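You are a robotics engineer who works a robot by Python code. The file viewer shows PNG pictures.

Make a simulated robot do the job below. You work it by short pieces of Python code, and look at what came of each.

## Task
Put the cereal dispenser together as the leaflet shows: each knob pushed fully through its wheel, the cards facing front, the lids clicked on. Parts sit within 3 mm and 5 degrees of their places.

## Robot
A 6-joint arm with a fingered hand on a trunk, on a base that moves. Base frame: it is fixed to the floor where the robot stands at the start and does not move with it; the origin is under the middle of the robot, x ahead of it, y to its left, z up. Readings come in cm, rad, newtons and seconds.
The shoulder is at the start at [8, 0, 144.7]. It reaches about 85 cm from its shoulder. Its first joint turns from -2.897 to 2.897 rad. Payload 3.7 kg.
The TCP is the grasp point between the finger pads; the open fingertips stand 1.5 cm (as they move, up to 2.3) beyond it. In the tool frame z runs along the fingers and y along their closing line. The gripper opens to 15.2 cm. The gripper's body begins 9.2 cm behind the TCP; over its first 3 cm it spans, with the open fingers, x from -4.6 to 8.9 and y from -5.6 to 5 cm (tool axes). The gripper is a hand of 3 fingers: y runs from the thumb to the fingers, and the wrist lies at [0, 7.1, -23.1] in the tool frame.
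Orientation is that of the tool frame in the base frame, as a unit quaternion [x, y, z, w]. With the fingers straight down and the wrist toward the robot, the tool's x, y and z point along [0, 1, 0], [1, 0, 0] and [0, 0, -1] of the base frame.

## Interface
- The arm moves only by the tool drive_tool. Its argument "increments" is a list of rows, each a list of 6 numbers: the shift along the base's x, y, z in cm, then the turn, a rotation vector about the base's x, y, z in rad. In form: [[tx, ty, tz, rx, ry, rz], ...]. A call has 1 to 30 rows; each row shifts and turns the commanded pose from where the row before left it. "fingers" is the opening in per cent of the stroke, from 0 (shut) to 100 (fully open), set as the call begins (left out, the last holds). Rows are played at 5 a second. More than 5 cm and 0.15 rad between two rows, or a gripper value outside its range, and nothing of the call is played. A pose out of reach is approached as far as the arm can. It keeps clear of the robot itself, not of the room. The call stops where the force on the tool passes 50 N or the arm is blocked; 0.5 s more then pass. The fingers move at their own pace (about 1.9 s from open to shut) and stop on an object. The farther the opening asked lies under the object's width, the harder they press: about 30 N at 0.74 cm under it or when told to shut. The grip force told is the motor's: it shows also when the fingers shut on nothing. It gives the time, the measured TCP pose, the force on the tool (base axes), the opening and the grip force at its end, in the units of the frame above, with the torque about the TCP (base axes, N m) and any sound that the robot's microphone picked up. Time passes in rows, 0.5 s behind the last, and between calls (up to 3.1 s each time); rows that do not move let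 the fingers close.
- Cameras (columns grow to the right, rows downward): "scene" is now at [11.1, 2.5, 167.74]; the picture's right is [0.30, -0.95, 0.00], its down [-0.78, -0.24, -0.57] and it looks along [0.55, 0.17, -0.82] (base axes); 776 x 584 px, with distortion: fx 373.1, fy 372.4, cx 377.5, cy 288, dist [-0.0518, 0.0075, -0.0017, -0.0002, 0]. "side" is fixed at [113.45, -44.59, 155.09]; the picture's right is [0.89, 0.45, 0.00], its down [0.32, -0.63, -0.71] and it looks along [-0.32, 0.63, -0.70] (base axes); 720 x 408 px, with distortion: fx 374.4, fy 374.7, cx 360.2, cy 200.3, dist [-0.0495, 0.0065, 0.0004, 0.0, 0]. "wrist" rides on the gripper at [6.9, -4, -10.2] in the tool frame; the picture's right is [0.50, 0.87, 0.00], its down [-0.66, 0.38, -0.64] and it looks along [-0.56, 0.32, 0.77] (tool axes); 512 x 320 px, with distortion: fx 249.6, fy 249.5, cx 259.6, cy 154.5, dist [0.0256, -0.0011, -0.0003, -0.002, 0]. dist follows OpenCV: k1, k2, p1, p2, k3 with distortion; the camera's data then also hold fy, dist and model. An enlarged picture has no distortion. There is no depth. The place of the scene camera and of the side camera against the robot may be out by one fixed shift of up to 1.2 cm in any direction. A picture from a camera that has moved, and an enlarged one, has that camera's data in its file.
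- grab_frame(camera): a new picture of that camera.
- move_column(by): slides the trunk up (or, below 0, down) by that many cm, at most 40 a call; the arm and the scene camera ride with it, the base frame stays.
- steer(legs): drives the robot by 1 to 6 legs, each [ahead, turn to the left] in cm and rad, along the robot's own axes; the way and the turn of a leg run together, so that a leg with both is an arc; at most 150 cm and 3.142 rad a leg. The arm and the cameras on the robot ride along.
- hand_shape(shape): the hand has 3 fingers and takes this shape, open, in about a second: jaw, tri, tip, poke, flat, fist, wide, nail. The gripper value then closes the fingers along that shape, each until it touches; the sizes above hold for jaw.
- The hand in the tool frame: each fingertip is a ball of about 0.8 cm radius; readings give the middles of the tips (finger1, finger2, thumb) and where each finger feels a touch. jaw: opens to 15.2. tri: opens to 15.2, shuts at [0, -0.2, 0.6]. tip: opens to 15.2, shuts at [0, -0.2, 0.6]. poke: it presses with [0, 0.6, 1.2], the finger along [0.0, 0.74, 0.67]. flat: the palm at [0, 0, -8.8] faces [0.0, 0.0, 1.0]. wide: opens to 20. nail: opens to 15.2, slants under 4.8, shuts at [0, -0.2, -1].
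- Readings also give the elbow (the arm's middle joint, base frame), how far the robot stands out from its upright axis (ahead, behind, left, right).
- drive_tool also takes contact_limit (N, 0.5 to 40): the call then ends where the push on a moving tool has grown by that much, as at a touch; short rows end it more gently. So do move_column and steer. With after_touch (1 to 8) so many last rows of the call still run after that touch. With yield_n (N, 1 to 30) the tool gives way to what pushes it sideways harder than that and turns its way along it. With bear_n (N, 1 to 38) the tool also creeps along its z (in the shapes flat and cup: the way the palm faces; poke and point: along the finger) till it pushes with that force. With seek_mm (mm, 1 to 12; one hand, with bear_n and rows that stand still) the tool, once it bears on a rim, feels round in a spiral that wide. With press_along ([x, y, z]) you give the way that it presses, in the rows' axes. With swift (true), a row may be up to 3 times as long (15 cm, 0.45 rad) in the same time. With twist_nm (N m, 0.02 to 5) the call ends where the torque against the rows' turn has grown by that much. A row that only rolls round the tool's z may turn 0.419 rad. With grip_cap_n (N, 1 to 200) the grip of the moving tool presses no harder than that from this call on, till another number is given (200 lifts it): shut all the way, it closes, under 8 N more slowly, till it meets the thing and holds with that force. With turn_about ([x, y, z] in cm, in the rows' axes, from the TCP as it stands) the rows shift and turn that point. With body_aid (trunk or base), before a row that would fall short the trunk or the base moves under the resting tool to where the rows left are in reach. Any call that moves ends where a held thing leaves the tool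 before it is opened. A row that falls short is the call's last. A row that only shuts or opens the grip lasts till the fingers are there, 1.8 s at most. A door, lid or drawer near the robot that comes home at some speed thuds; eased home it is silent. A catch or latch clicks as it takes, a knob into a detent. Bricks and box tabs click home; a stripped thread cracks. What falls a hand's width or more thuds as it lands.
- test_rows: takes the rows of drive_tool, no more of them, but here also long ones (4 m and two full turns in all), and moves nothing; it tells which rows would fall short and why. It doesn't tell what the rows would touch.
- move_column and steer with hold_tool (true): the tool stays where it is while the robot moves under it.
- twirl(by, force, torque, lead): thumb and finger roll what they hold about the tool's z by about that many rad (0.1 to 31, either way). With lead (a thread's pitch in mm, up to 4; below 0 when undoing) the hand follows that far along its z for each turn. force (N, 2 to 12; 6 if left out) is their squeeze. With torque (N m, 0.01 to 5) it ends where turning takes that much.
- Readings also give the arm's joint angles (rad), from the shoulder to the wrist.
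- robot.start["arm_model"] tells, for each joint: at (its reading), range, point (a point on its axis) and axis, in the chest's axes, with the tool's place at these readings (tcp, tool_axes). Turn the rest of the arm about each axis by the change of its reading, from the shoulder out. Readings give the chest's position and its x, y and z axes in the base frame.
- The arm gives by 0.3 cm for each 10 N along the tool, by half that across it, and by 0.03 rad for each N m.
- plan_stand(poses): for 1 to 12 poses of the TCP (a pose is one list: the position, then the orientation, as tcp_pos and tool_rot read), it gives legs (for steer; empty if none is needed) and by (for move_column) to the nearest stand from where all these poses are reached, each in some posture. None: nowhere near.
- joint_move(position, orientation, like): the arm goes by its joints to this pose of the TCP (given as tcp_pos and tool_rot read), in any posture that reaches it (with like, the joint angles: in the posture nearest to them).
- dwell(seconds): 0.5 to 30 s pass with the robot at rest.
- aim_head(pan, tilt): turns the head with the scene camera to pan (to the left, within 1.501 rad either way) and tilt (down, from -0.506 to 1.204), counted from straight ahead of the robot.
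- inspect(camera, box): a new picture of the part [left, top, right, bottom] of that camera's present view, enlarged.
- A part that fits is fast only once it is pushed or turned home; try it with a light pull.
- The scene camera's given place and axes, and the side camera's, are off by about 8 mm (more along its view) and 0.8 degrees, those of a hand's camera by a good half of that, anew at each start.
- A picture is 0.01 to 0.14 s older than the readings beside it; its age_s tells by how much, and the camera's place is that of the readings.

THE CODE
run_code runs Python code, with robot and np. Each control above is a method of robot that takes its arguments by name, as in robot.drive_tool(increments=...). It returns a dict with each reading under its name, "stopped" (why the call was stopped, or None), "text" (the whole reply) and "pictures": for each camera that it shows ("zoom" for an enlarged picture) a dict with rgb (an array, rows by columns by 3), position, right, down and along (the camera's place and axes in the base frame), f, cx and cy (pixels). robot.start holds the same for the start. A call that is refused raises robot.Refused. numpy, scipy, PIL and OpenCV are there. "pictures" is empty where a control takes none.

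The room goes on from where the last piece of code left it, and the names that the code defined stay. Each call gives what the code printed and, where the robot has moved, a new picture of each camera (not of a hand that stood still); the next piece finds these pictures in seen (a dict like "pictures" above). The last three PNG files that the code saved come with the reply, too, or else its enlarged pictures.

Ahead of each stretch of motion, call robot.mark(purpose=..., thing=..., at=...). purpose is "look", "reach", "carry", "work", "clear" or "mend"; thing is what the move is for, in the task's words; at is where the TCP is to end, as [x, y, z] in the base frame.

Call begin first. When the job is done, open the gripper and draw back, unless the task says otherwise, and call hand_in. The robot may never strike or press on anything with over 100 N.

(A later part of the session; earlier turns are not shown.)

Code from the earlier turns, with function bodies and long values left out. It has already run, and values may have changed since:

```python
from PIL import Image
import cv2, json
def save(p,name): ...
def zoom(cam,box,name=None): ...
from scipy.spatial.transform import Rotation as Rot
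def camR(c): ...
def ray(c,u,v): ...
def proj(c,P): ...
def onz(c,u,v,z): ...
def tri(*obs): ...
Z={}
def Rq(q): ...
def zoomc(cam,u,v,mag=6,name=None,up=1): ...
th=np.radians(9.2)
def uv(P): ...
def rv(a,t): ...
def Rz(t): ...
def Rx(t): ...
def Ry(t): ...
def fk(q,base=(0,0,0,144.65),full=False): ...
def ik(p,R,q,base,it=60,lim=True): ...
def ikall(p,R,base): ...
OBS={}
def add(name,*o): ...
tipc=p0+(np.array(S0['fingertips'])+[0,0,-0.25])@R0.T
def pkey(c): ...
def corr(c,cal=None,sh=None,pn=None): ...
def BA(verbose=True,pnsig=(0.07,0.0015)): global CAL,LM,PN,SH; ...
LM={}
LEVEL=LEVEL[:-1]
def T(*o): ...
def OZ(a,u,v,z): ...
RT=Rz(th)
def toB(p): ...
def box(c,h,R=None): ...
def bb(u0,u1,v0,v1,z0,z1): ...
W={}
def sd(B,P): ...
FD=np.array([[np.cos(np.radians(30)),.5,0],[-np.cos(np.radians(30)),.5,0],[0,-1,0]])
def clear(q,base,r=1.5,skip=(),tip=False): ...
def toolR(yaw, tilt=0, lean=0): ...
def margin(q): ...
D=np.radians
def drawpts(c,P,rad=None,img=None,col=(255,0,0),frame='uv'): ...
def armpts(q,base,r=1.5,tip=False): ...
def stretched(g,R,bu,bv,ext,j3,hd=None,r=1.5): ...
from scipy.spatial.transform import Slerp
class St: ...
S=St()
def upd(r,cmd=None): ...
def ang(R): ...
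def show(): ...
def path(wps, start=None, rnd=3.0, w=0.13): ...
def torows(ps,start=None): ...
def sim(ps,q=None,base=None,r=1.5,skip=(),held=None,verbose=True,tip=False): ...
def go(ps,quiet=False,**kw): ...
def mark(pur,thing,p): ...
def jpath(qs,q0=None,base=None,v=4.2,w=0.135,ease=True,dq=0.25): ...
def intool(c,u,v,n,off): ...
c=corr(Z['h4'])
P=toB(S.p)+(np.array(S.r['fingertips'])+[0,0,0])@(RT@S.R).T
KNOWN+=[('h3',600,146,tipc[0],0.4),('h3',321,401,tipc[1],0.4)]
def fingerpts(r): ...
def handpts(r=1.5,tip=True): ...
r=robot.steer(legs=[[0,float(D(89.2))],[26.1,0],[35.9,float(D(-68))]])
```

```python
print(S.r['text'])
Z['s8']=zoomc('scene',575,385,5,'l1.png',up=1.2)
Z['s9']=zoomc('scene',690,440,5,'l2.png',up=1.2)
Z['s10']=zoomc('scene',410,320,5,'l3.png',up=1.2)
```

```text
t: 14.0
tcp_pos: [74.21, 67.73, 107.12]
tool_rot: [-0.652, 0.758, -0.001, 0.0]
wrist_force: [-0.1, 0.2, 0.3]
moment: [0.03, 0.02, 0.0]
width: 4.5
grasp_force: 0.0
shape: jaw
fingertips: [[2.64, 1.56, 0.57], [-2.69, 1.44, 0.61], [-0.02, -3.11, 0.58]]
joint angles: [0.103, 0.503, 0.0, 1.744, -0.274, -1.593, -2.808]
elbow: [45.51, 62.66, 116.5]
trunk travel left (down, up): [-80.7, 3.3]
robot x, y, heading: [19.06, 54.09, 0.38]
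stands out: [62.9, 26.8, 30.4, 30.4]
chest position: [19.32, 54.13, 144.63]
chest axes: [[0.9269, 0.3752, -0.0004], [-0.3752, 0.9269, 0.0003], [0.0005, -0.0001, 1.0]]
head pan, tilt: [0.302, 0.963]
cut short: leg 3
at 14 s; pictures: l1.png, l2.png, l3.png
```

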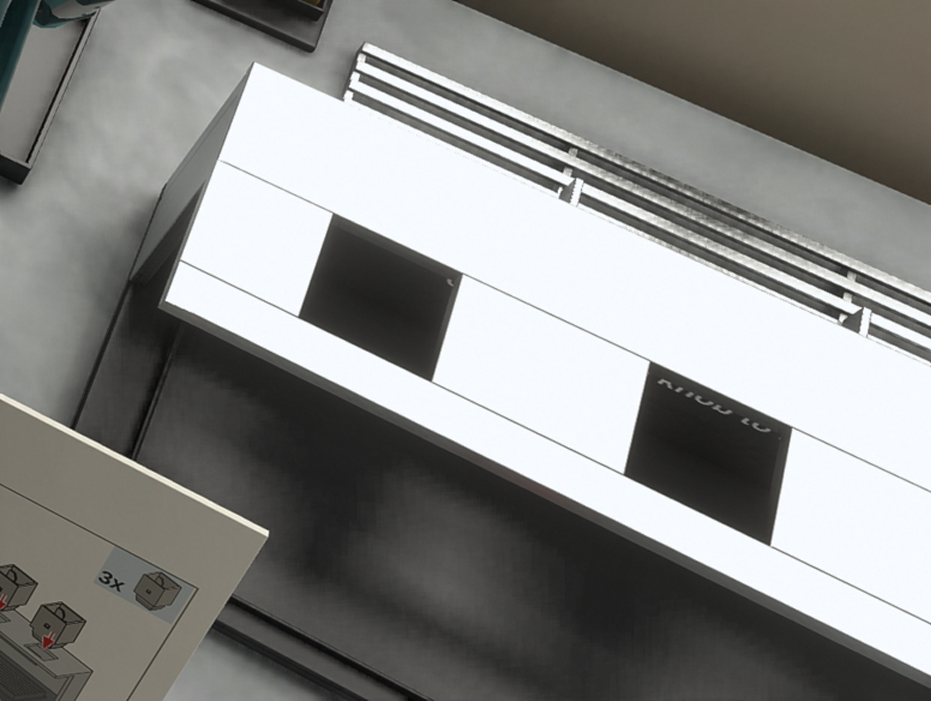

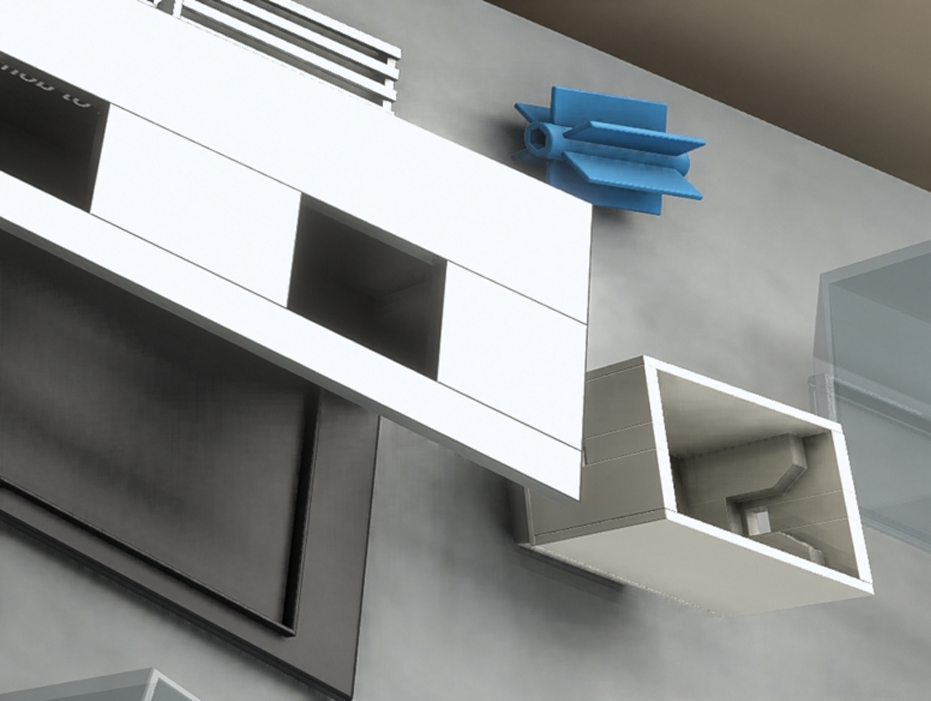

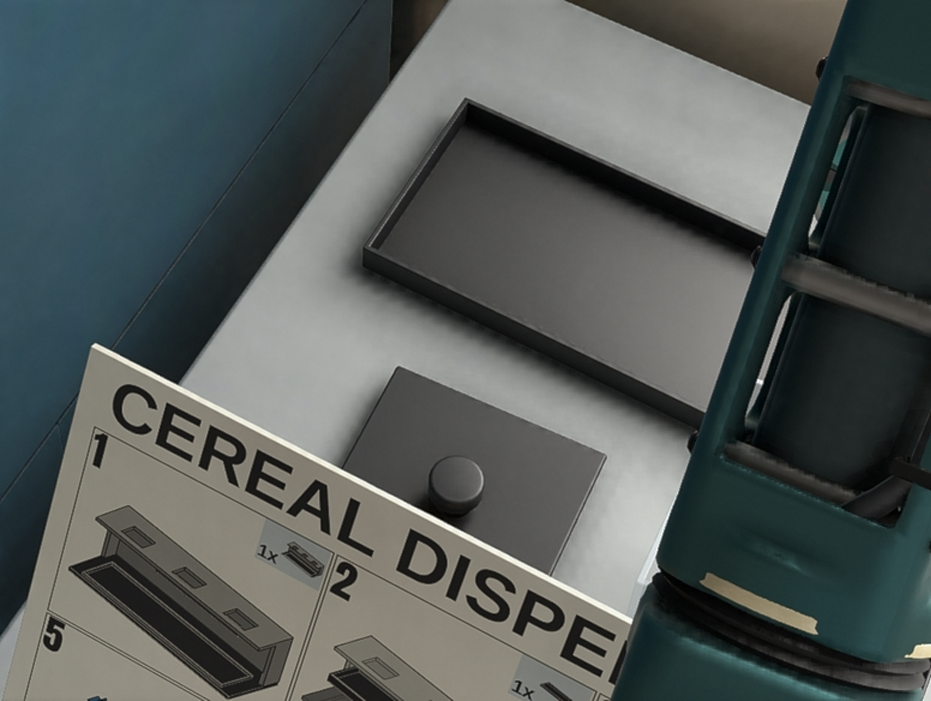

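```python
Z['w7']=zoomc('wrist',150,62,2.6,'l1.png',up=1.8)
Z['w8']=zoomc('wrist',290,85,1.9,'l2.png',up=1.8)
Z['h5']=zoomc('side',400,45,5,'l3.png',up=1.3)
P5=S.p+np.array(S.r['fingertips'])@S.R.T; print(proj(corr(Z['h5']),P5@RT.T))
```

```text
[[457.53 315.7 ]
 [513.16 282.1 ]
 [565.36 321.16]]
at 14 s; pictures: l1.png, l2.png, l3.png
```

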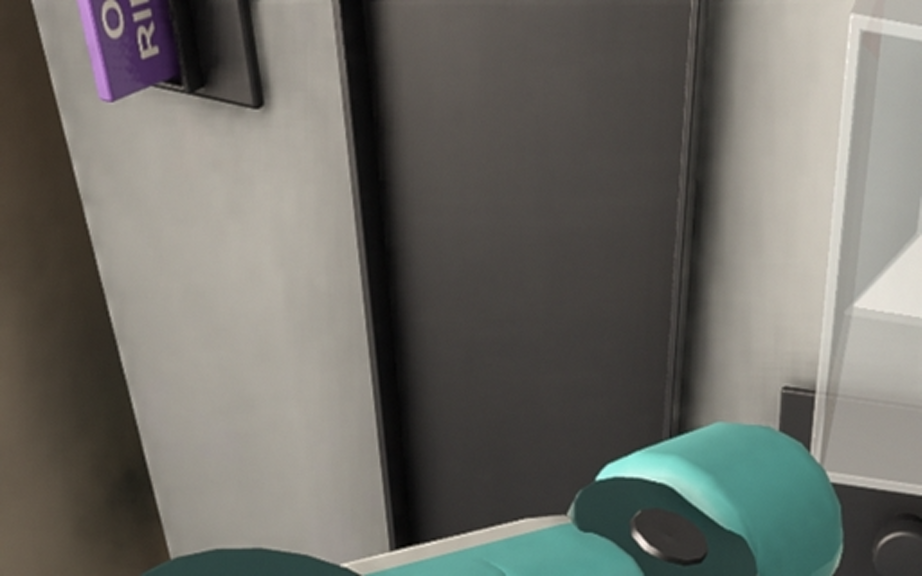

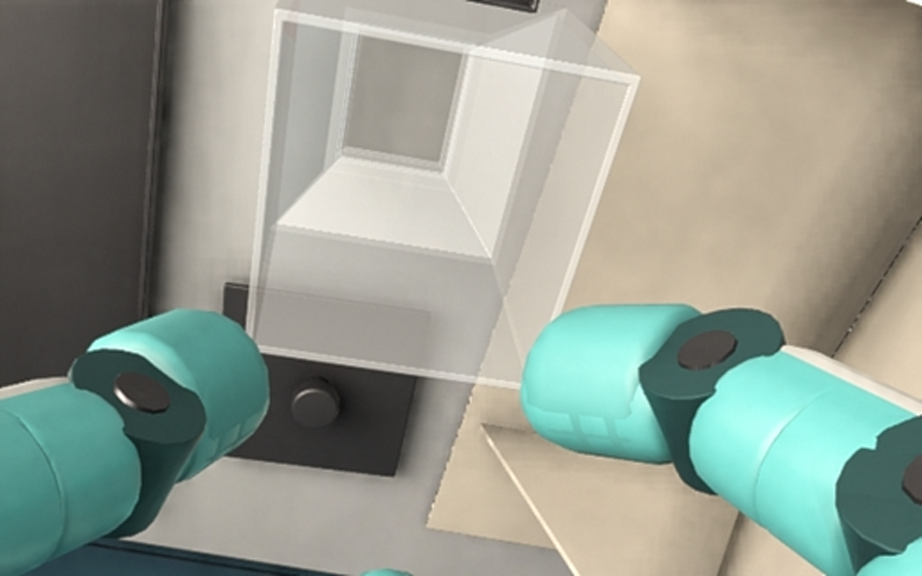

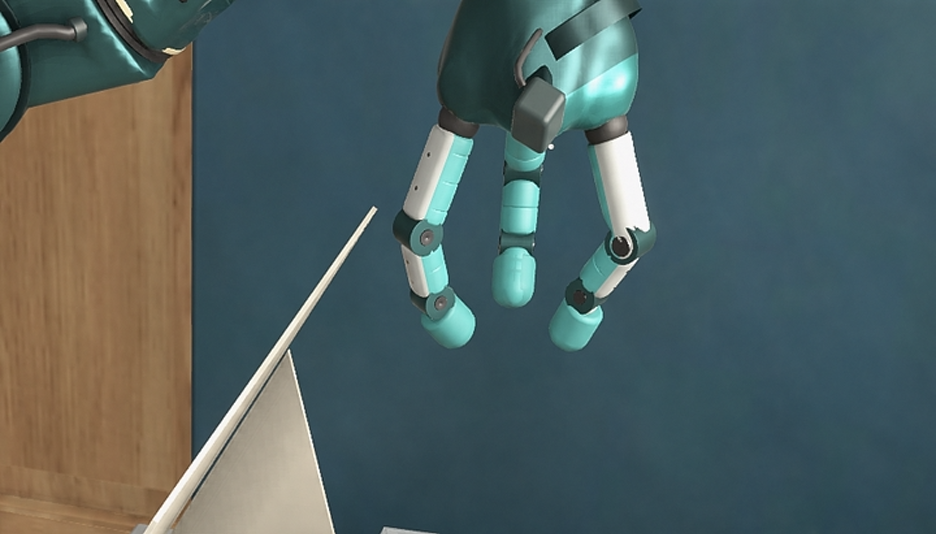

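```python
add('topBL',('s8',253,63)); add('topFL',('s8',164,301))
add('h1BL',('s8',332,213),('s1',323,137),('d3',245,89)); add('h1BR',('s8',463,273),('s1',418,146),('d3',222,143)); add('h1FR',('s8',433,380),('s1',394,218),('d3',128,126)); add('h1FL',('s8',300,316),('s1',297,207),('d3',151,73))
add('h2BL',('s8',650,362),('s1',552,160),('d3',191,224)); add('h2BR',('s8',792,428),('s1',650,170),('d3',166,286)); add('h2FR',('s8',772,545),('s1',632,242),('d3',65,266)); add('h2FL',('s8',625,474),('s1',532,232),('d3',92,204))
LEVEL[0]+=['h1BL','h1BR','h1FR','h1FL','h2BL','h2BR','h2FR','h2FL']
add('leafTR',('s8',269,532),('e2',656,122)); add('grBL',('s8',364,43),('d3',523,335)); add('trayBR',('s8',98,6)); add('trayFR',('s8',28,168),('s4',509,437))
add('topBR',('s9',592,203)); add('topFR',('s9',579,501)); add('h3BL',('s9',302,192)); add('h3BR',('s9',447,260)); add('h3FR',('s9',438,382)); add('h3FL',('s9',287,307))
add('c1BL',('s9',643,356)); add('c1BR',('s9',841,425)); add('c1FR',('s9',873,594)); add('c1FL',('s9',666,519)); add('binB_FL',('s9',821,275))
add('trayBL',('s10',466,99)); add('trayFL',('s10',362,248)); add('leafTL',('s10',94,344)); add('l3BR',('s10',606,455),('w8',224,284)); add('l3BL',('s10',398,367),('d2',313,147))
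add('purpTL',('w7',103,100)); add('binC_BR',('w8',274,8)); add('binC_FR',('w8',640,75))
LEVEL[4]+=['trayFR']; LEVEL[-1]+=['l3BR','l3BL']; LEVEL.append(['leafTL','leafTR'])
PB=P5@RT.T
KNOWN+=[('h5',453,325,PB[0],0.25),('h5',513,286,PB[1],0.25),('h5',571,329,PB[2],0.25)]
BA()
for n in LM: print(n,uv(LM[n]))
```

```text
big a c2BR [-1.58  4.31]
  big b c1BR [-9.57  1.57]
  big b binB_FL [  37.31 -152.45]
  big s2 c1FR [0.53 3.52]
  big s2 c1FL [1.1  3.83]
  big s3 binB_FL [-176.37   -3.  ]
  big s8 trayBR [ 0.23 -5.1 ]
  big s9 binB_FL [ 6.73 77.47]
  big w2 c3BL [1.02 3.44]
  known h4 [0.13 0.02]
  known h4 [-0.17  0.35]
  known h4 [-0.04 -0.01]
  known w4 [-0.07  0.13]
  known w4 [ 0.03 -0.14]
  known w4 [0.23 0.08]
  known h3 [-0.09  0.27]
  known h3 [0.24 0.13]
  known h5 [ 0.24 -0.28]
  known h5 [ 0.02 -0.01]
  known h5 [-0.28 -0.2 ]
rms 8.096109584202482
scene [ 0.35 -0.05  0.02] [-1.15  0.6  -0.12]
side [-0.06 -0.5  -0.44] [ 0.14 -0.6   0.2 ]
wrist [-0.51 -0.12  0.12] [-0.21 -0.02  0.03]
shift [ 0.17 -0.23  0.51]
topFL [83.63 42.68 86.95]
topBL [96.2  42.66 86.95]
topFR [83.43  2.74 86.95]
topBR [96.06  2.7  86.96]
baseFR [77.17  2.79 75.01]
baseFL [77.32 42.61 75.  ]
c1BL [92.39 -1.2  83.97]
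c1BR [93.4  -7.9  83.97]
c1FR [87.06 -8.73 83.97]
c1FL [86.14 -2.06 83.97]
h3BL [90.74 12.81 86.96]
h3BR [90.72  7.56 86.96]
h3FR [85.48  7.54 86.96]
h3FL [85.55 12.83 86.95]
trayBL [104.24  82.51  75.75]
trayBR [103.78  48.74  75.75]
purpTL [109.52  60.61  78.94]
binC_BL [87.19 62.39 90.03]
binC_BR [87.77 51.94 90.03]
binB_BL [103.41 -11.19  90.04]
binB_FL [92.1  -3.1  90.01]
c2BL [ 74.39 -14.68  83.96]
c2BR [ 73.89 -21.01  83.97]
c2FL [ 67.73 -14.16  83.97]
c2FR [ 67.17 -20.45  83.97]
c3FL [ 65.78 -22.84  83.96]
c3FR [ 65.35 -29.17  83.97]
c3BR [ 72.04 -29.53  83.98]
c3BL [ 72.46 -23.34  83.95]
c3FRb [ 65.35 -29.16  76.89]
c3BLb [ 72.47 -23.35  77.01]
l2BL [ 87.18 -15.31  75.1 ]
l1R [ 67.76 -10.94  75.1 ]
binC_FR [77.28 51.4  90.04]
leafbase [74.46 39.59 74.13]
leafTL [ 70.25  81.55 100.4 ]
leafBR [55.38 39.69 74.13]
trayFL [93.32 82.66 75.75]
binA_a [58.23 18.61 90.03]
binA_b [68.56 17.16 90.03]
binA_c [67.04  6.75 90.04]
binA_d [56.72  8.23 90.03]
h1BL [90.85 37.84 86.95]
h1BR [90.81 32.57 86.96]
h1FR [85.63 32.55 86.95]
h1FL [85.66 37.77 86.95]
h2BL [90.75 25.3  86.96]
h2BR [90.72 20.06 86.96]
h2FR [85.56 20.03 86.96]
h2FL [85.57 25.29 86.96]
leafTR [ 70.24  39.51 100.4 ]
grBL [108.54  36.4   75.06]
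trayFR [93.22 48.63 75.75]
l3BR [89.18 67.19 75.1 ]
l3BL [88.51 77.99 75.1 ]
at 14 s; pictures: none, as the robot has not moved
```

```python
OBS['binB_FL']=OBS['binB_FL'][:2]; LM.pop('binB_FL'); OBS['c1BR']=[o for o in OBS['c1BR'] if o[0]!='b']
BA()
TZ=74.0
for z in (20,22,25,27): print(z,OZ('g2',272,305,z),OZ('g2',770,375,z),OZ('g3',284,400,z),OZ('g3',391,179,z))
print('legs',OZ('g2',345,409,0),OZ('g2',355,385,0),OZ('g3',370,485,0))
print('table front',OZ('g2',0,125,TZ),OZ('g2',776,232,TZ),OZ('g1',565,415,TZ),OZ('g1',860,0,TZ))
for n in ['trayFL','trayFR','trayBL','trayBR','leafTL','leafTR','binC_BL','binC_BR','topFL','topFR','purpTL']: print(n,uv(LM[n]))
print('front wall by wrist',OZ('w7',699,5,75.75),OZ('w7',677,420,75.75),OZ('w7',693,5,75.75),OZ('w7',671,420,75.75),'back',OZ('w7',335,5,75.75),OZ('w7',388,540,75.75))
```

```text
big a c2BR [-1.61  4.47]
  big s2 c1FL [0.81 3.75]
  big s8 trayBR [ 0.48 -5.4 ]
  known h4 [0.12 0.02]
  known h4 [-0.18  0.35]
  known h4 [-0.06 -0.01]
  known w4 [-0.07  0.15]
  known w4 [ 0.03 -0.13]
  known w4 [0.23 0.1 ]
  known h3 [-0.09  0.28]
  known h3 [0.23 0.13]
  known h5 [ 0.22 -0.26]
  known h5 [0.   0.01]
  known h5 [-0.3  -0.18]
rms 0.5856958045687378
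scene [ 0.46 -0.14 -0.02] [-1.05  0.69 -0.16]
side [-0.06 -0.43 -0.4 ] [ 0.09 -0.54  0.18]
wrist [-0.52 -0.15  0.12] [-0.16 -0.03  0.02]
shift [ 0.29 -0.23  0.54]
20 [59.43 85.47 20.  ] [59.51 30.   20.  ] [ 56.52 -31.83  20.  ] [ 56.35 -18.18  20.  ]
22 [58.79 84.32 22.  ] [58.86 29.59 22.  ] [ 57.23 -32.28  22.  ] [ 57.06 -18.83  22.  ]
25 [57.82 82.59 25.  ] [57.9  28.98 25.  ] [ 58.3  -32.95  25.  ] [ 58.14 -19.81  25.  ]
27 [57.18 81.44 27.  ] [57.26 28.58 27.  ] [ 59.01 -33.4   27.  ] [ 58.85 -20.46  27.  ]
legs [54.89 82.91  0.  ] [57.79 82.86  0.  ] [ 57.42 -30.26   0.  ]
table front [52.62 80.79 74.  ] [52.28 20.98 74.  ] [ 52.22 -34.41  74.  ] [52.17  0.62 74.  ]
trayFL [93.29 82.68 75.76]
trayFR [93.2  48.65 75.76]
trayBL [104.21  82.53  75.77]
trayBR [103.75  48.76  75.76]
leafTL [ 70.28  81.53 100.47]
leafTR [ 70.27  39.5  100.46]
binC_BL [87.18 62.35 90.11]
binC_BR [87.75 51.91 90.11]
topFL [83.64 42.69 86.95]
topFR [83.45  2.76 86.94]
purpTL [109.5   60.61  78.95]
front wall by wrist [92.97 55.08 75.75] [92.85 69.   75.75] [93.15 55.11 75.75] [93.07 69.05 75.75] back [103.84  57.41  75.75] [104.12  76.81  75.75]
at 14 s; pictures: none, as the robot has not moved
```

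```python
r=robot.steer(legs=[[2.4,0]]); upd(r); show()
def basefix():
    # base pose from chest axes/position and from tcp + joints
    r=S.r; ax=np.array(r['chest axes']); hd=np.arctan2(ax[0][1],ax[0][0])-th
    p,R=fk(S.q,(0,0,hd,0)); b=S.p-p; ch=RT.T@np.array(r['chest position']); o=RT.T@np.r_[r['robot x, y, heading'][:2],0]
    return np.array([(b[0]+ch[0]+.5*o[0])/2.5,(b[1]+ch[1]+.5*o[1])/2.5,hd,(b[2]+ch[2])/2]),b,ch,o
print(basefix())
S.base=tuple(basefix()[0]); S.cp,S.cR=fk(S.q,S.base)
W['leaf']=box([62.83,60.5,87.25],[0.25,21,15.2],Ry(np.radians(29.5))); W['binC']=box([82.25,56.85,82.05],[5.25,5.25,8.05],Rz(0.05))
W['shelf']=bb(83.55,96.15,2.7,42.7,86.15,86.95); W['back']=bb(90.3,96.15,2.7,42.7,74,86.2); W['plate']=bb(77.2,96.15,2.7,42.7,74,75)
W['table']=bb(52.3,112.3,-34.5,85.5,71,74); W['binA']=box([62.65,12.7,82.05],[5.25,5.25,8.05],Rz(-0.143))
g=np.array([92.7,65.3,75.9]); Rg=toolR(np.pi,D(0))
for ext in (60.3,60.45,60.55,60.62):
    for q,b in stretched(g,Rg,S.base[0],S.base[1],ext,.5,S.base[2],r=3): print(ext,b[3],q,clear(q,b,3.1,skip=('table','binC')),clear(q,b,3.1,skip=('table','leaf')))
```

```text
stop: None | p [ 86.63  55.65 106.88] ang [162.2   -0.04  -0.16] F [ 0.4  -0.67 -0.3 ] M [ 0.01  0.04 -0.01] w 4.5 g 0.1 
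   q [ 0.1   0.5   1.74 -0.27 -1.59 -2.81] base [ 30.19  50.91   0.22 144.62] cmd [ 86.63  55.65 106.88]
   fingertips: [[2.64, 1.56, 0.57], [-2.69, 1.44, 0.61], [-0.02, -3.11, 0.58]]
(array([ 30.23,  50.93,   0.22, 144.55]), array([ 30.25,  50.94, 144.49]), array([ 30.26,  50.95, 144.62]), array([30.12, 50.88,  0.  ]))
60.3 133.76879285571368 [-0.03  0.75  0.47 -0.31 -0.56 -2.67] (0.37, 'leaf') (1.03, 'binC')
60.45 134.02799908851352 [-0.03  0.77  0.42 -0.33 -0.53 -2.66] (0.83, 'leaf') (1.03, 'binC')
60.55 134.20009875230184 [-0.03  0.78  0.38 -0.34 -0.51 -2.64] (1.21, 'leaf') (1.03, 'binC')
60.62 134.32023840519156 [-0.03  0.8   0.34 -0.36 -0.49 -2.62] (1.57, 'leaf') (1.03, 'binC')
at 15 s; pictures: scene, wrist, side
```

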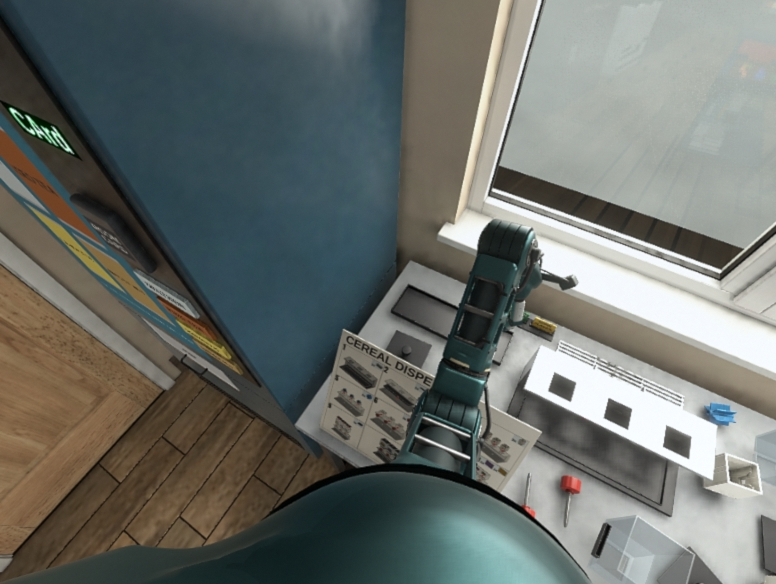

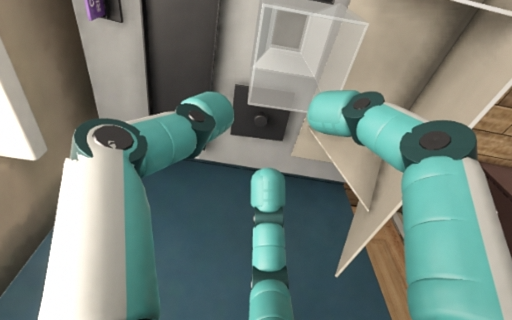

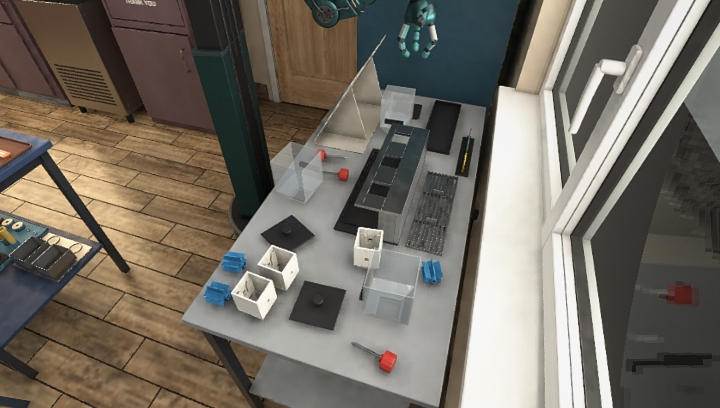

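```python
BH=[]  # base estimates since the last drive
_upd=upd
def upd(r,cmd=None,drove=False):
    old=getattr(S,'q',None); _upd(r,cmd)
    if drove: BH.clear()
    b=basefix()[0]
    if not BH or old is None or np.abs(old-S.q).max()>1e-6 or abs(BH[-1][3]-b[3])>1e-6: BH.append(b)
    m=np.mean(BH,axis=0); zs=[x[3] for x in BH[-6:] if abs(x[3]-b[3])<0.2]
    S.base=(m[0],m[1],b[2],float(np.mean(zs)))
    pf,Rf=fk(S.q,S.base); S.pm=S.p.copy(); S.p=0.6*pf+0.4*S.p
    S.R=Slerp([0,1],Rot.from_matrix([S.R,Rf]))(0.5).as_matrix()
    if cmd is None: S.cp,S.cR=S.p.copy(),S.R.copy()
upd(S.r,drove=True); show()
p1=g+[0,0,S.base[3]-134.28]
ps=path([([92.0,64,100],Rg),(p1+[0,0,3],Rg),(p1,Rg,1.0)],rnd=6)
sim(ps,r=3.1); print(robot.test_rows(increments=torows(ps))['text'])
```

```text
stop: None | p [ 86.62  55.64 106.92] ang [162.17   0.05  -0.1 ] F [ 0.4  -0.67 -0.3 ] M [ 0.01  0.04 -0.01] w 4.5 g 0.1 
   q [ 0.1   0.5   1.74 -0.27 -1.59 -2.81] base [ 30.23  50.93   0.22 144.55] cmd [ 86.62  55.64 106.92]
   fingertips: [[2.64, 1.56, 0.57], [-2.69, 1.44, 0.61], [-0.02, -3.11, 0.58]]
rows 10 bad [] jump 0.19 margin 0.11 clear (1.38, 'binC', 9) held  q [-0.03  0.79  0.36 -0.35 -0.49 -2.63]
every row is in reach
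fingertips at the last pose, as now bent (base frame): [[79.7, 76.2, 85.7], [78.9, 81.6, 85.7], [83.9, 79.6, 85.7]]
at 15 s; pictures: scene, wrist, side
```

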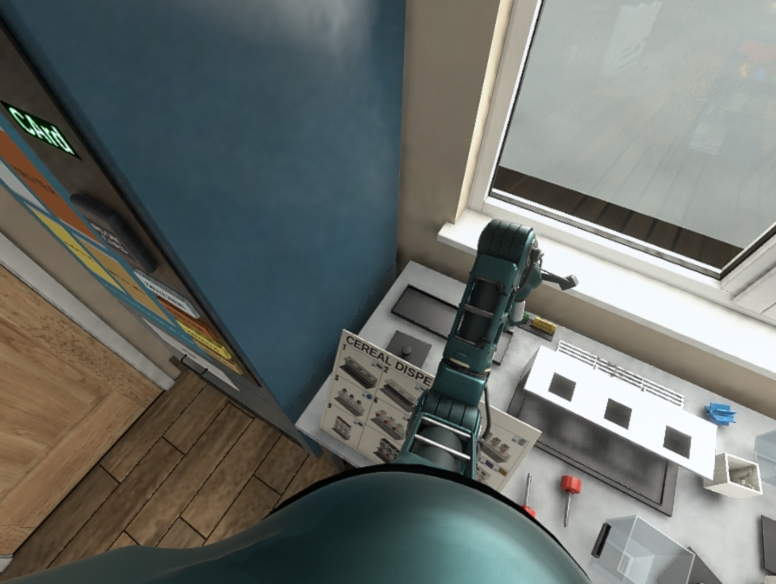

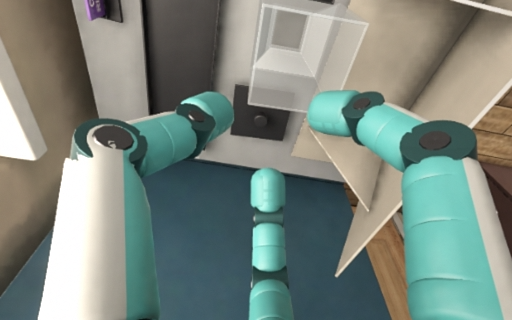

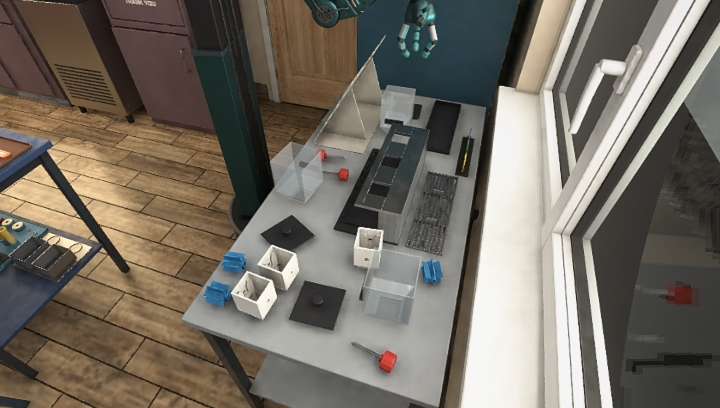

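```python
go(ps)
def snap(cam,name,box=None,up=1.0,file=None):
    Wd,Hd={'scene':(776,584),'side':(720,408),'wrist':(512,320)}[cam]
    z=dict(zoom(cam,box or [0,0,Wd,Hd])); z['cam']=cam
    if up!=1:
        z['rgb']=cv2.resize(z['rgb'],None,fx=up,fy=up,interpolation=cv2.INTER_CUBIC); z['f']*=up; z['cx']=(z['cx']+.5)*up-.5; z['cy']=(z['cy']+.5)*up-.5
    Z[name]=z
    if file: save(z,file)
    return z
def look(cam,P,mag,name,up=1.0,file=None):
    c=corr({**seen[cam],'cam':cam}) if cam=='side' else None
    if c is None:
        c=dict(robot.grab_frame(camera=cam)['pictures'][cam]); c['cam']=cam; c=corr(c)
    u,v=proj(c,toB(P))[0]; Z[name]=zoomc(cam,u,v,mag,file,up); return Z[name]
def lines(name,segs,img=None,col=(255,0,0)):
    c=corr(Z[name]); img=np.ascontiguousarray(Z[name]['rgb']).copy() if img is None else img
    for s in segs:
        s=np.array(s,float); s=np.vstack([np.linspace(s[i],s[i+1],12) for i in range(len(s)-1)])@RT.T
        d=(s-c['position'])@c['along']; px=proj(c,s)
        for i in range(len(s)-1):
            if d[i]>1 and d[i+1]>1 and np.abs(px[i:i+2]).max()<1e4: cv2.line(img,tuple(int(round(x*16)) for x in px[i]),tuple(int(round(x*16)) for x in px[i+1]),col,1,cv2.LINE_AA,4)
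    return img
def out(img,f): Image.fromarray(img).save(f)
def rect(u0,u1,v0,v1,z): return [[u0,v0,z],[u1,v0,z],[u1,v1,z],[u0,v1,z],[u0,v0,z]]
snap('wrist','w9',up=1.8); out(lines('w9',[rect(93.2,104,48.65,82.65,75.75)]),'l1.png')
look('side',[78,60,104],3.5,'h6',1.3,'l2.png')
```

```text
stop: None | p [92.55 65.27 86.27] ang [179.89   0.02   0.04] F [-0.36 -0.35  0.9 ] M [-0.03  0.02  0.01] w 4.5 g 0.1 
   q [-0.03  0.79  0.36 -0.35 -0.49 -2.63] base [ 30.12  50.92   0.22 144.63] cmd [92.7  65.3  86.17]
   fingertips: [[2.64, 1.56, 0.57], [-2.69, 1.44, 0.61], [-0.02, -3.11, 0.58]] | joints allow a turn about the tool's z of: [0.0, -0.175]
at 18 s; pictures: scene, wrist, side, l1.png, l2.png
```

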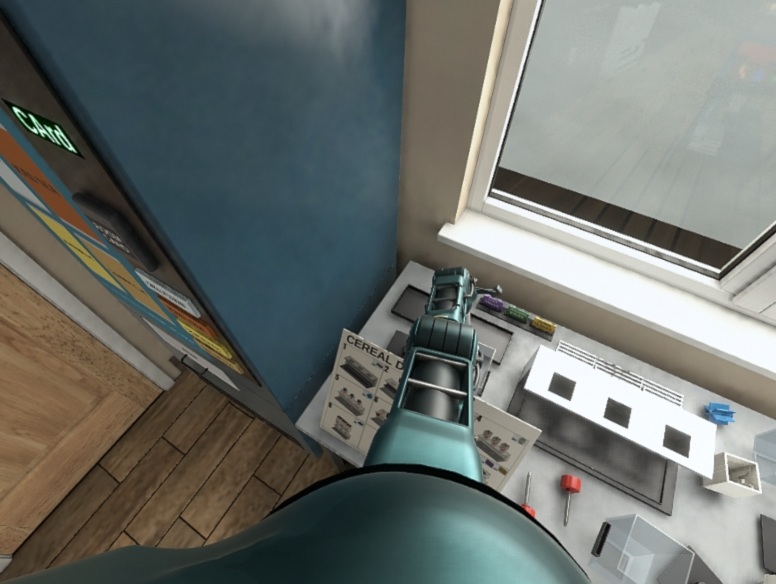

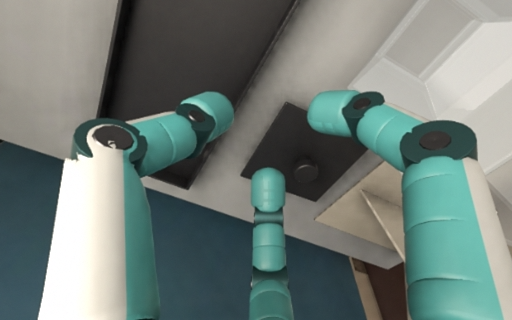

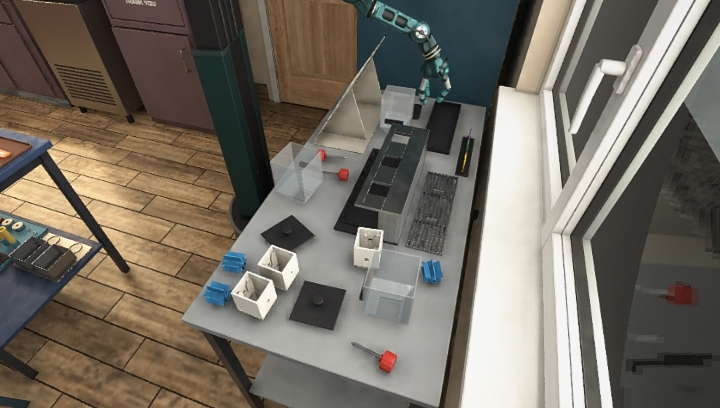

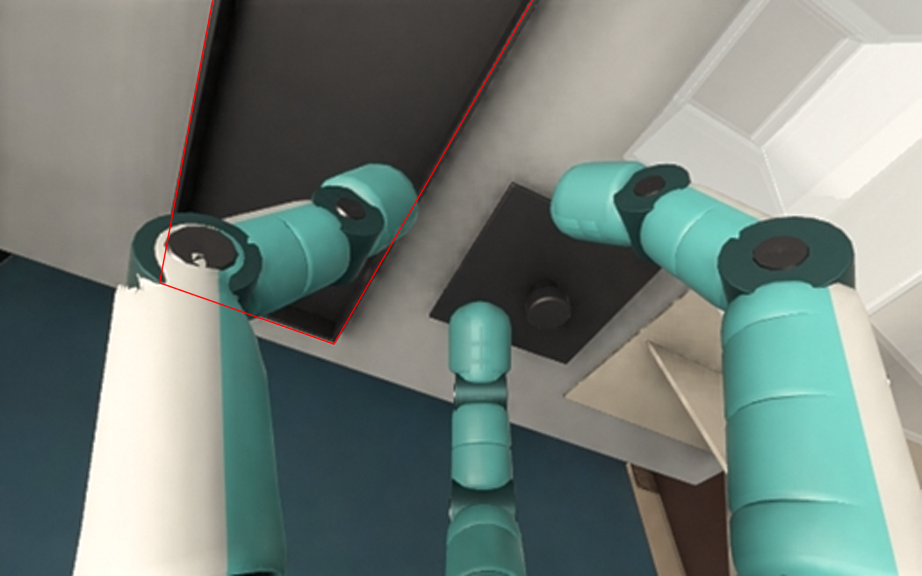

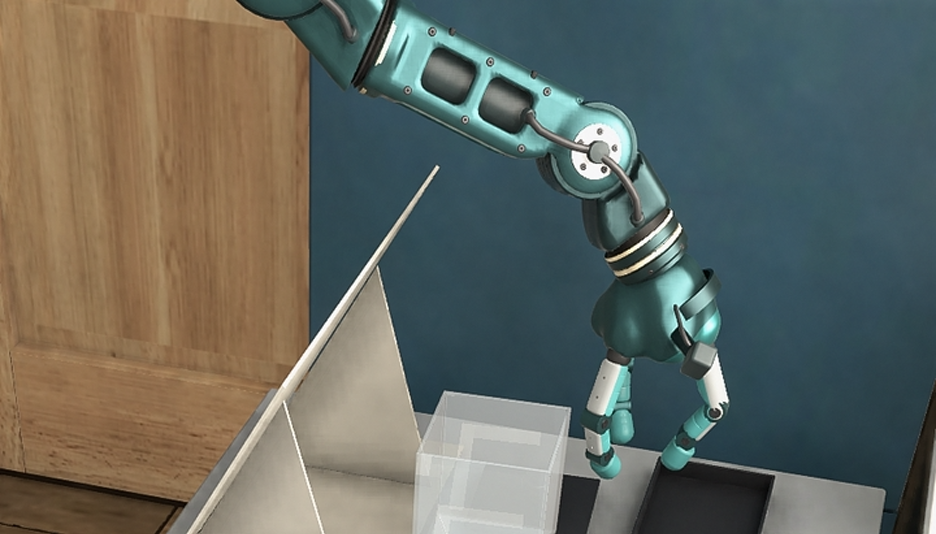

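```python
def col(by,**kw):
    cp,cR=S.cp.copy(),S.cR.copy(); r=robot.move_column(by=float(by),**kw)
    upd(r,None if r['stopped'] else ((cp if kw.get('hold_tool') else cp+[0,0,by]),cR)); show(); return r
col(-10.2,contact_limit=4)
snap('wrist','w10',[150,40,400,200],up=1.8); out(lines('w10',[rect(93.2,104,48.65,82.65,75.75),[[93.2,50,74],[93.2,82,74]]]),'l1.png')
look('side',[78,60,95],3.5,'h6',1.3,'l2.png')
```

```text
stop: None | p [92.5  65.25 76.11] ang [179.86  -0.02   0.05] F [-0.28  0.75  0.2 ] M [-0.   -0.03  0.  ] w 4.5 g 0.1 
   q [-0.03  0.79  0.36 -0.35 -0.5  -2.63] base [ 30.08  50.91   0.22 134.47] cmd [92.7  65.3  75.97]
   fingertips: [[2.64, 1.56, 0.57], [-2.69, 1.44, 0.61], [-0.02, -3.11, 0.58]]
at 25 s; pictures: scene, wrist, side, l1.png, l2.png
```

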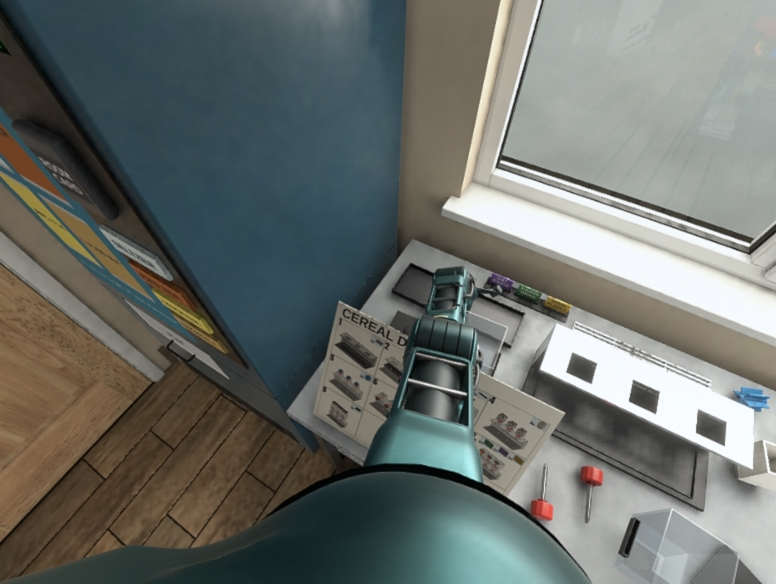

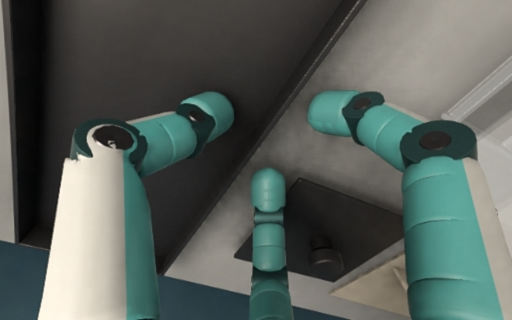

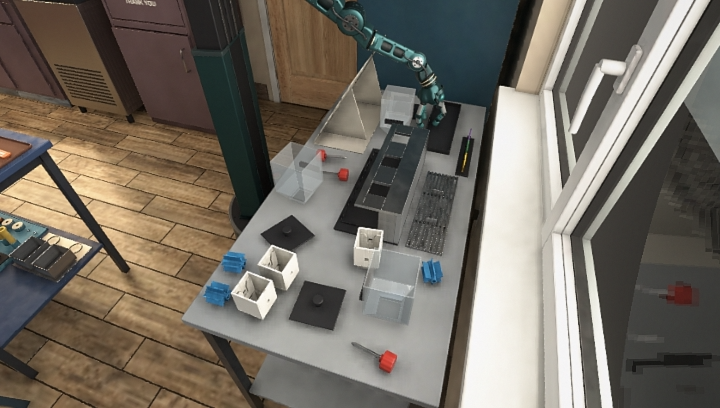

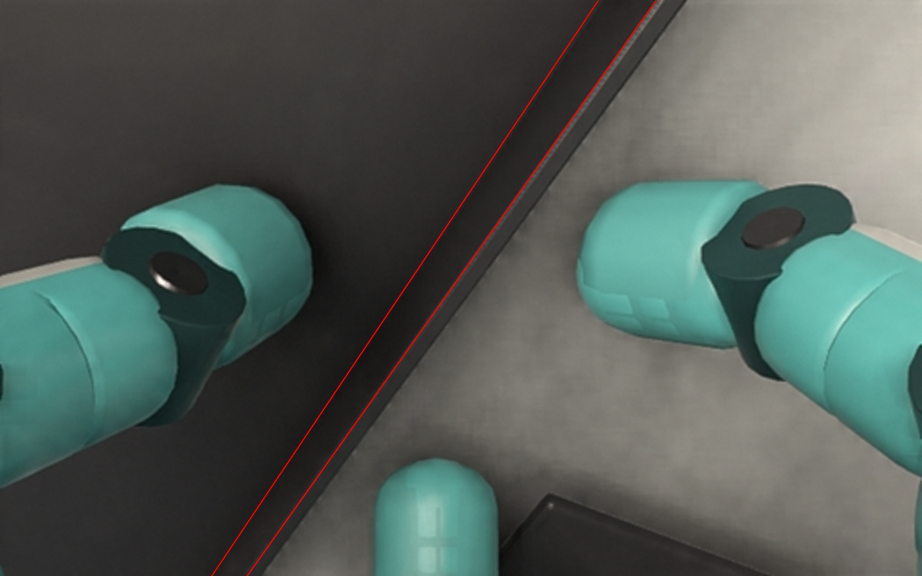

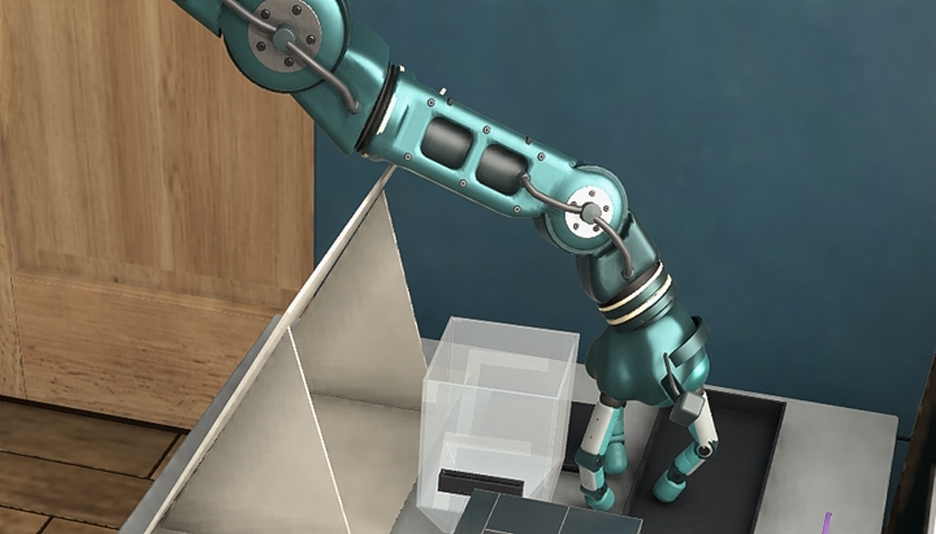

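```python
col(-0.25,contact_limit=2.5)
def grip(f,n=3,**kw):
    r=robot.drive_tool(increments=[[0]*6]*n,fingers=f,**kw); upd(r,None if r['stopped'] else (S.cp,S.cR)); show(); return r
grip(0,3)
snap('wrist','w10',[130,40,420,220],up=1.8,file='l1.png')
look('side',[93,62,78],6,'h6',1.3,'l2.png')
```

```text
stop: the force on the tool changed by as much as was asked; the commanded pose is now the measured one | p [92.6  65.25 75.93] ang [179.81   0.12   0.06] F [0.51 0.02 1.4 ] M [-0.   -0.09 -0.03] w 4.46 g 0.0 
   q [-0.03  0.79  0.36 -0.35 -0.5  -2.63] base [ 30.05  50.91   0.22 134.17] cmd [92.6  65.25 75.93]
   fingertips: [[2.64, 1.56, 0.57], [-2.69, 1.44, 0.61], [-0.02, -2.98, 0.62]] | touch: [-, -, [0.09, -3.29, 1.57]] | stopped: the force on the tool changed by as much as was asked; the commanded pose is now the measured one
stop: None | p [92.5  65.19 75.87] ang [179.83   0.07   0.03] F [ 0.89 -0.14  0.5 ] M [ 0.03 -0.06 -0.03] w 0.45 g 29.9 
   q [-0.03  0.79  0.36 -0.35 -0.5  -2.63] base [ 30.02  50.9    0.22 134.17] cmd [92.6  65.25 75.93]
   mean force: [0.54, -0.02, 1.68] | fingertips: [[0.55, 0.25, 0.4], [-0.5, 0.24, 0.46], [-0.06, -0.95, 0.51]] | touch: [-, -, [-0.02, -0.65, 0.64]] | joints allow a turn about the tool's z of: [0.0, -0.175]
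at 28 s; pictures: scene, wrist, side, l1.png, l2.png
```

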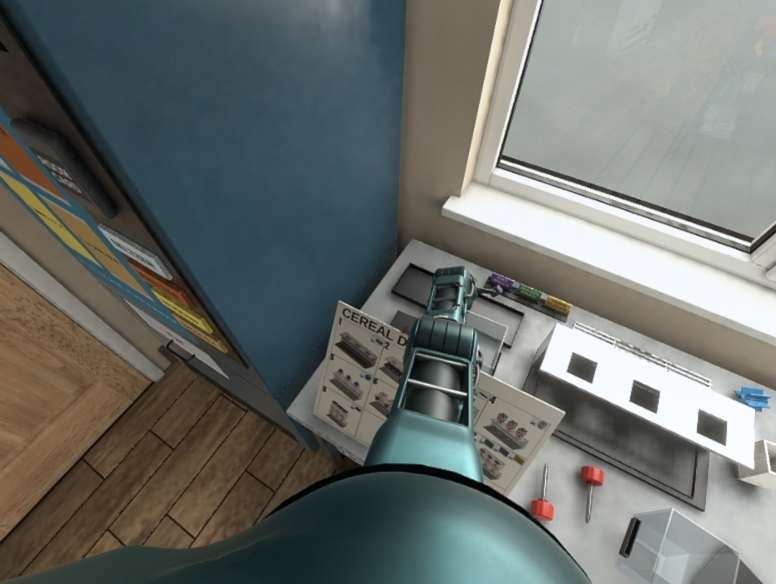

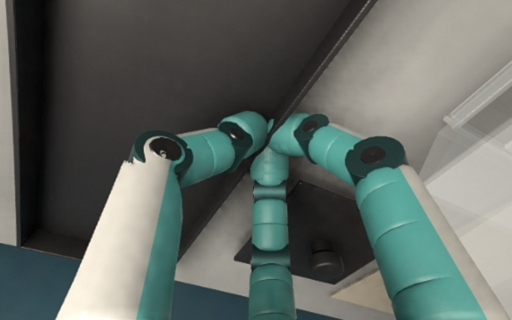

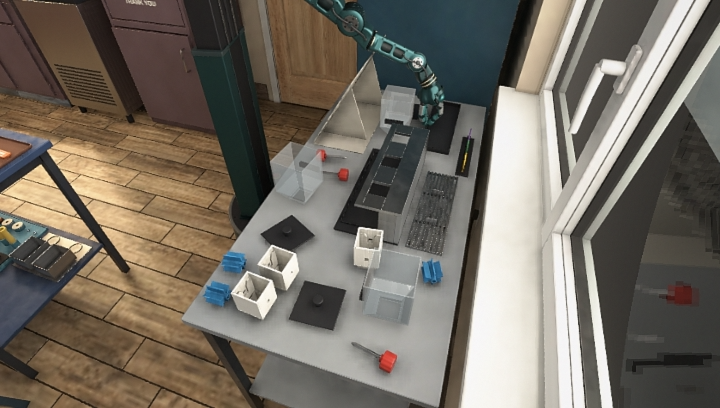

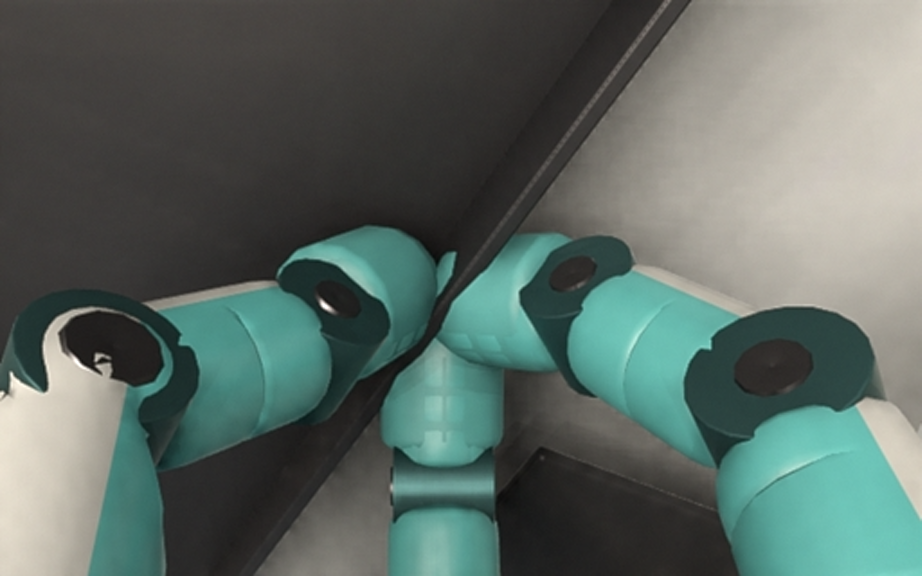

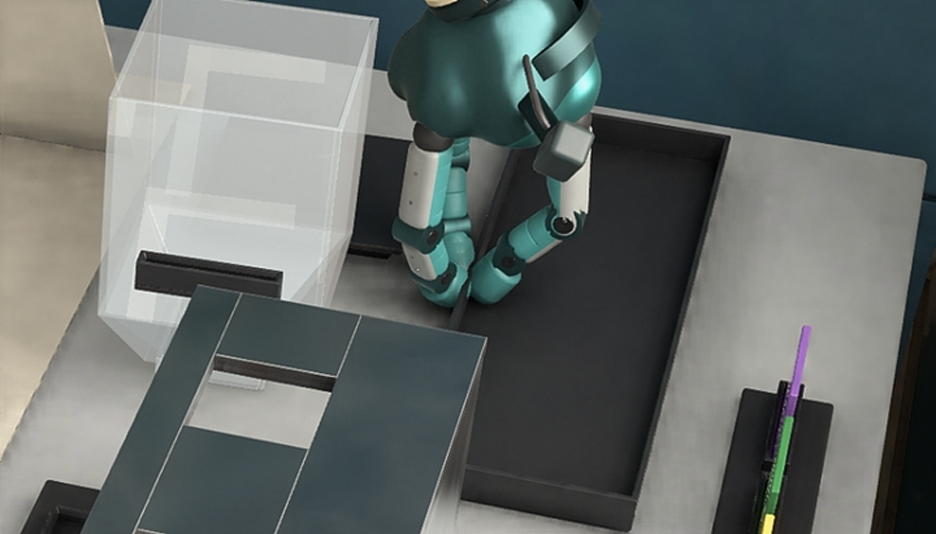

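```python
mark('carry','drip tray',[78.5,22.5,77])
col(2.5)
snap('wrist','w10',None,up=1.8); out(lines('w10',[rect(93.0,103.8,48.65,82.65,75.75+2.5)]),'l1.png')
look('side',[96,62,78],6,'h6',1.3); out(lines('h6',[rect(93.0,103.8,48.65,82.65,75.75+2.5)]),'l2.png')
```

```text
stop: None | p [92.37 65.13 78.39] ang [179.75  -0.3    0.14] F [ 0.11  0.08 -2.1 ] M [-0.01  0.12 -0.05] w 0.45 g 30.0 
   q [-0.03  0.79  0.36 -0.35 -0.5  -2.63] base [ 30.02  50.9    0.22 136.87] cmd [92.6  65.25 78.43]
   fingertips: [[0.55, 0.25, 0.4], [-0.5, 0.24, 0.46], [-0.06, -0.95, 0.51]] | touch: [-, -, [0.07, -0.59, 0.48]]
at 29 s; pictures: scene, wrist, side, l1.png, l2.png
```

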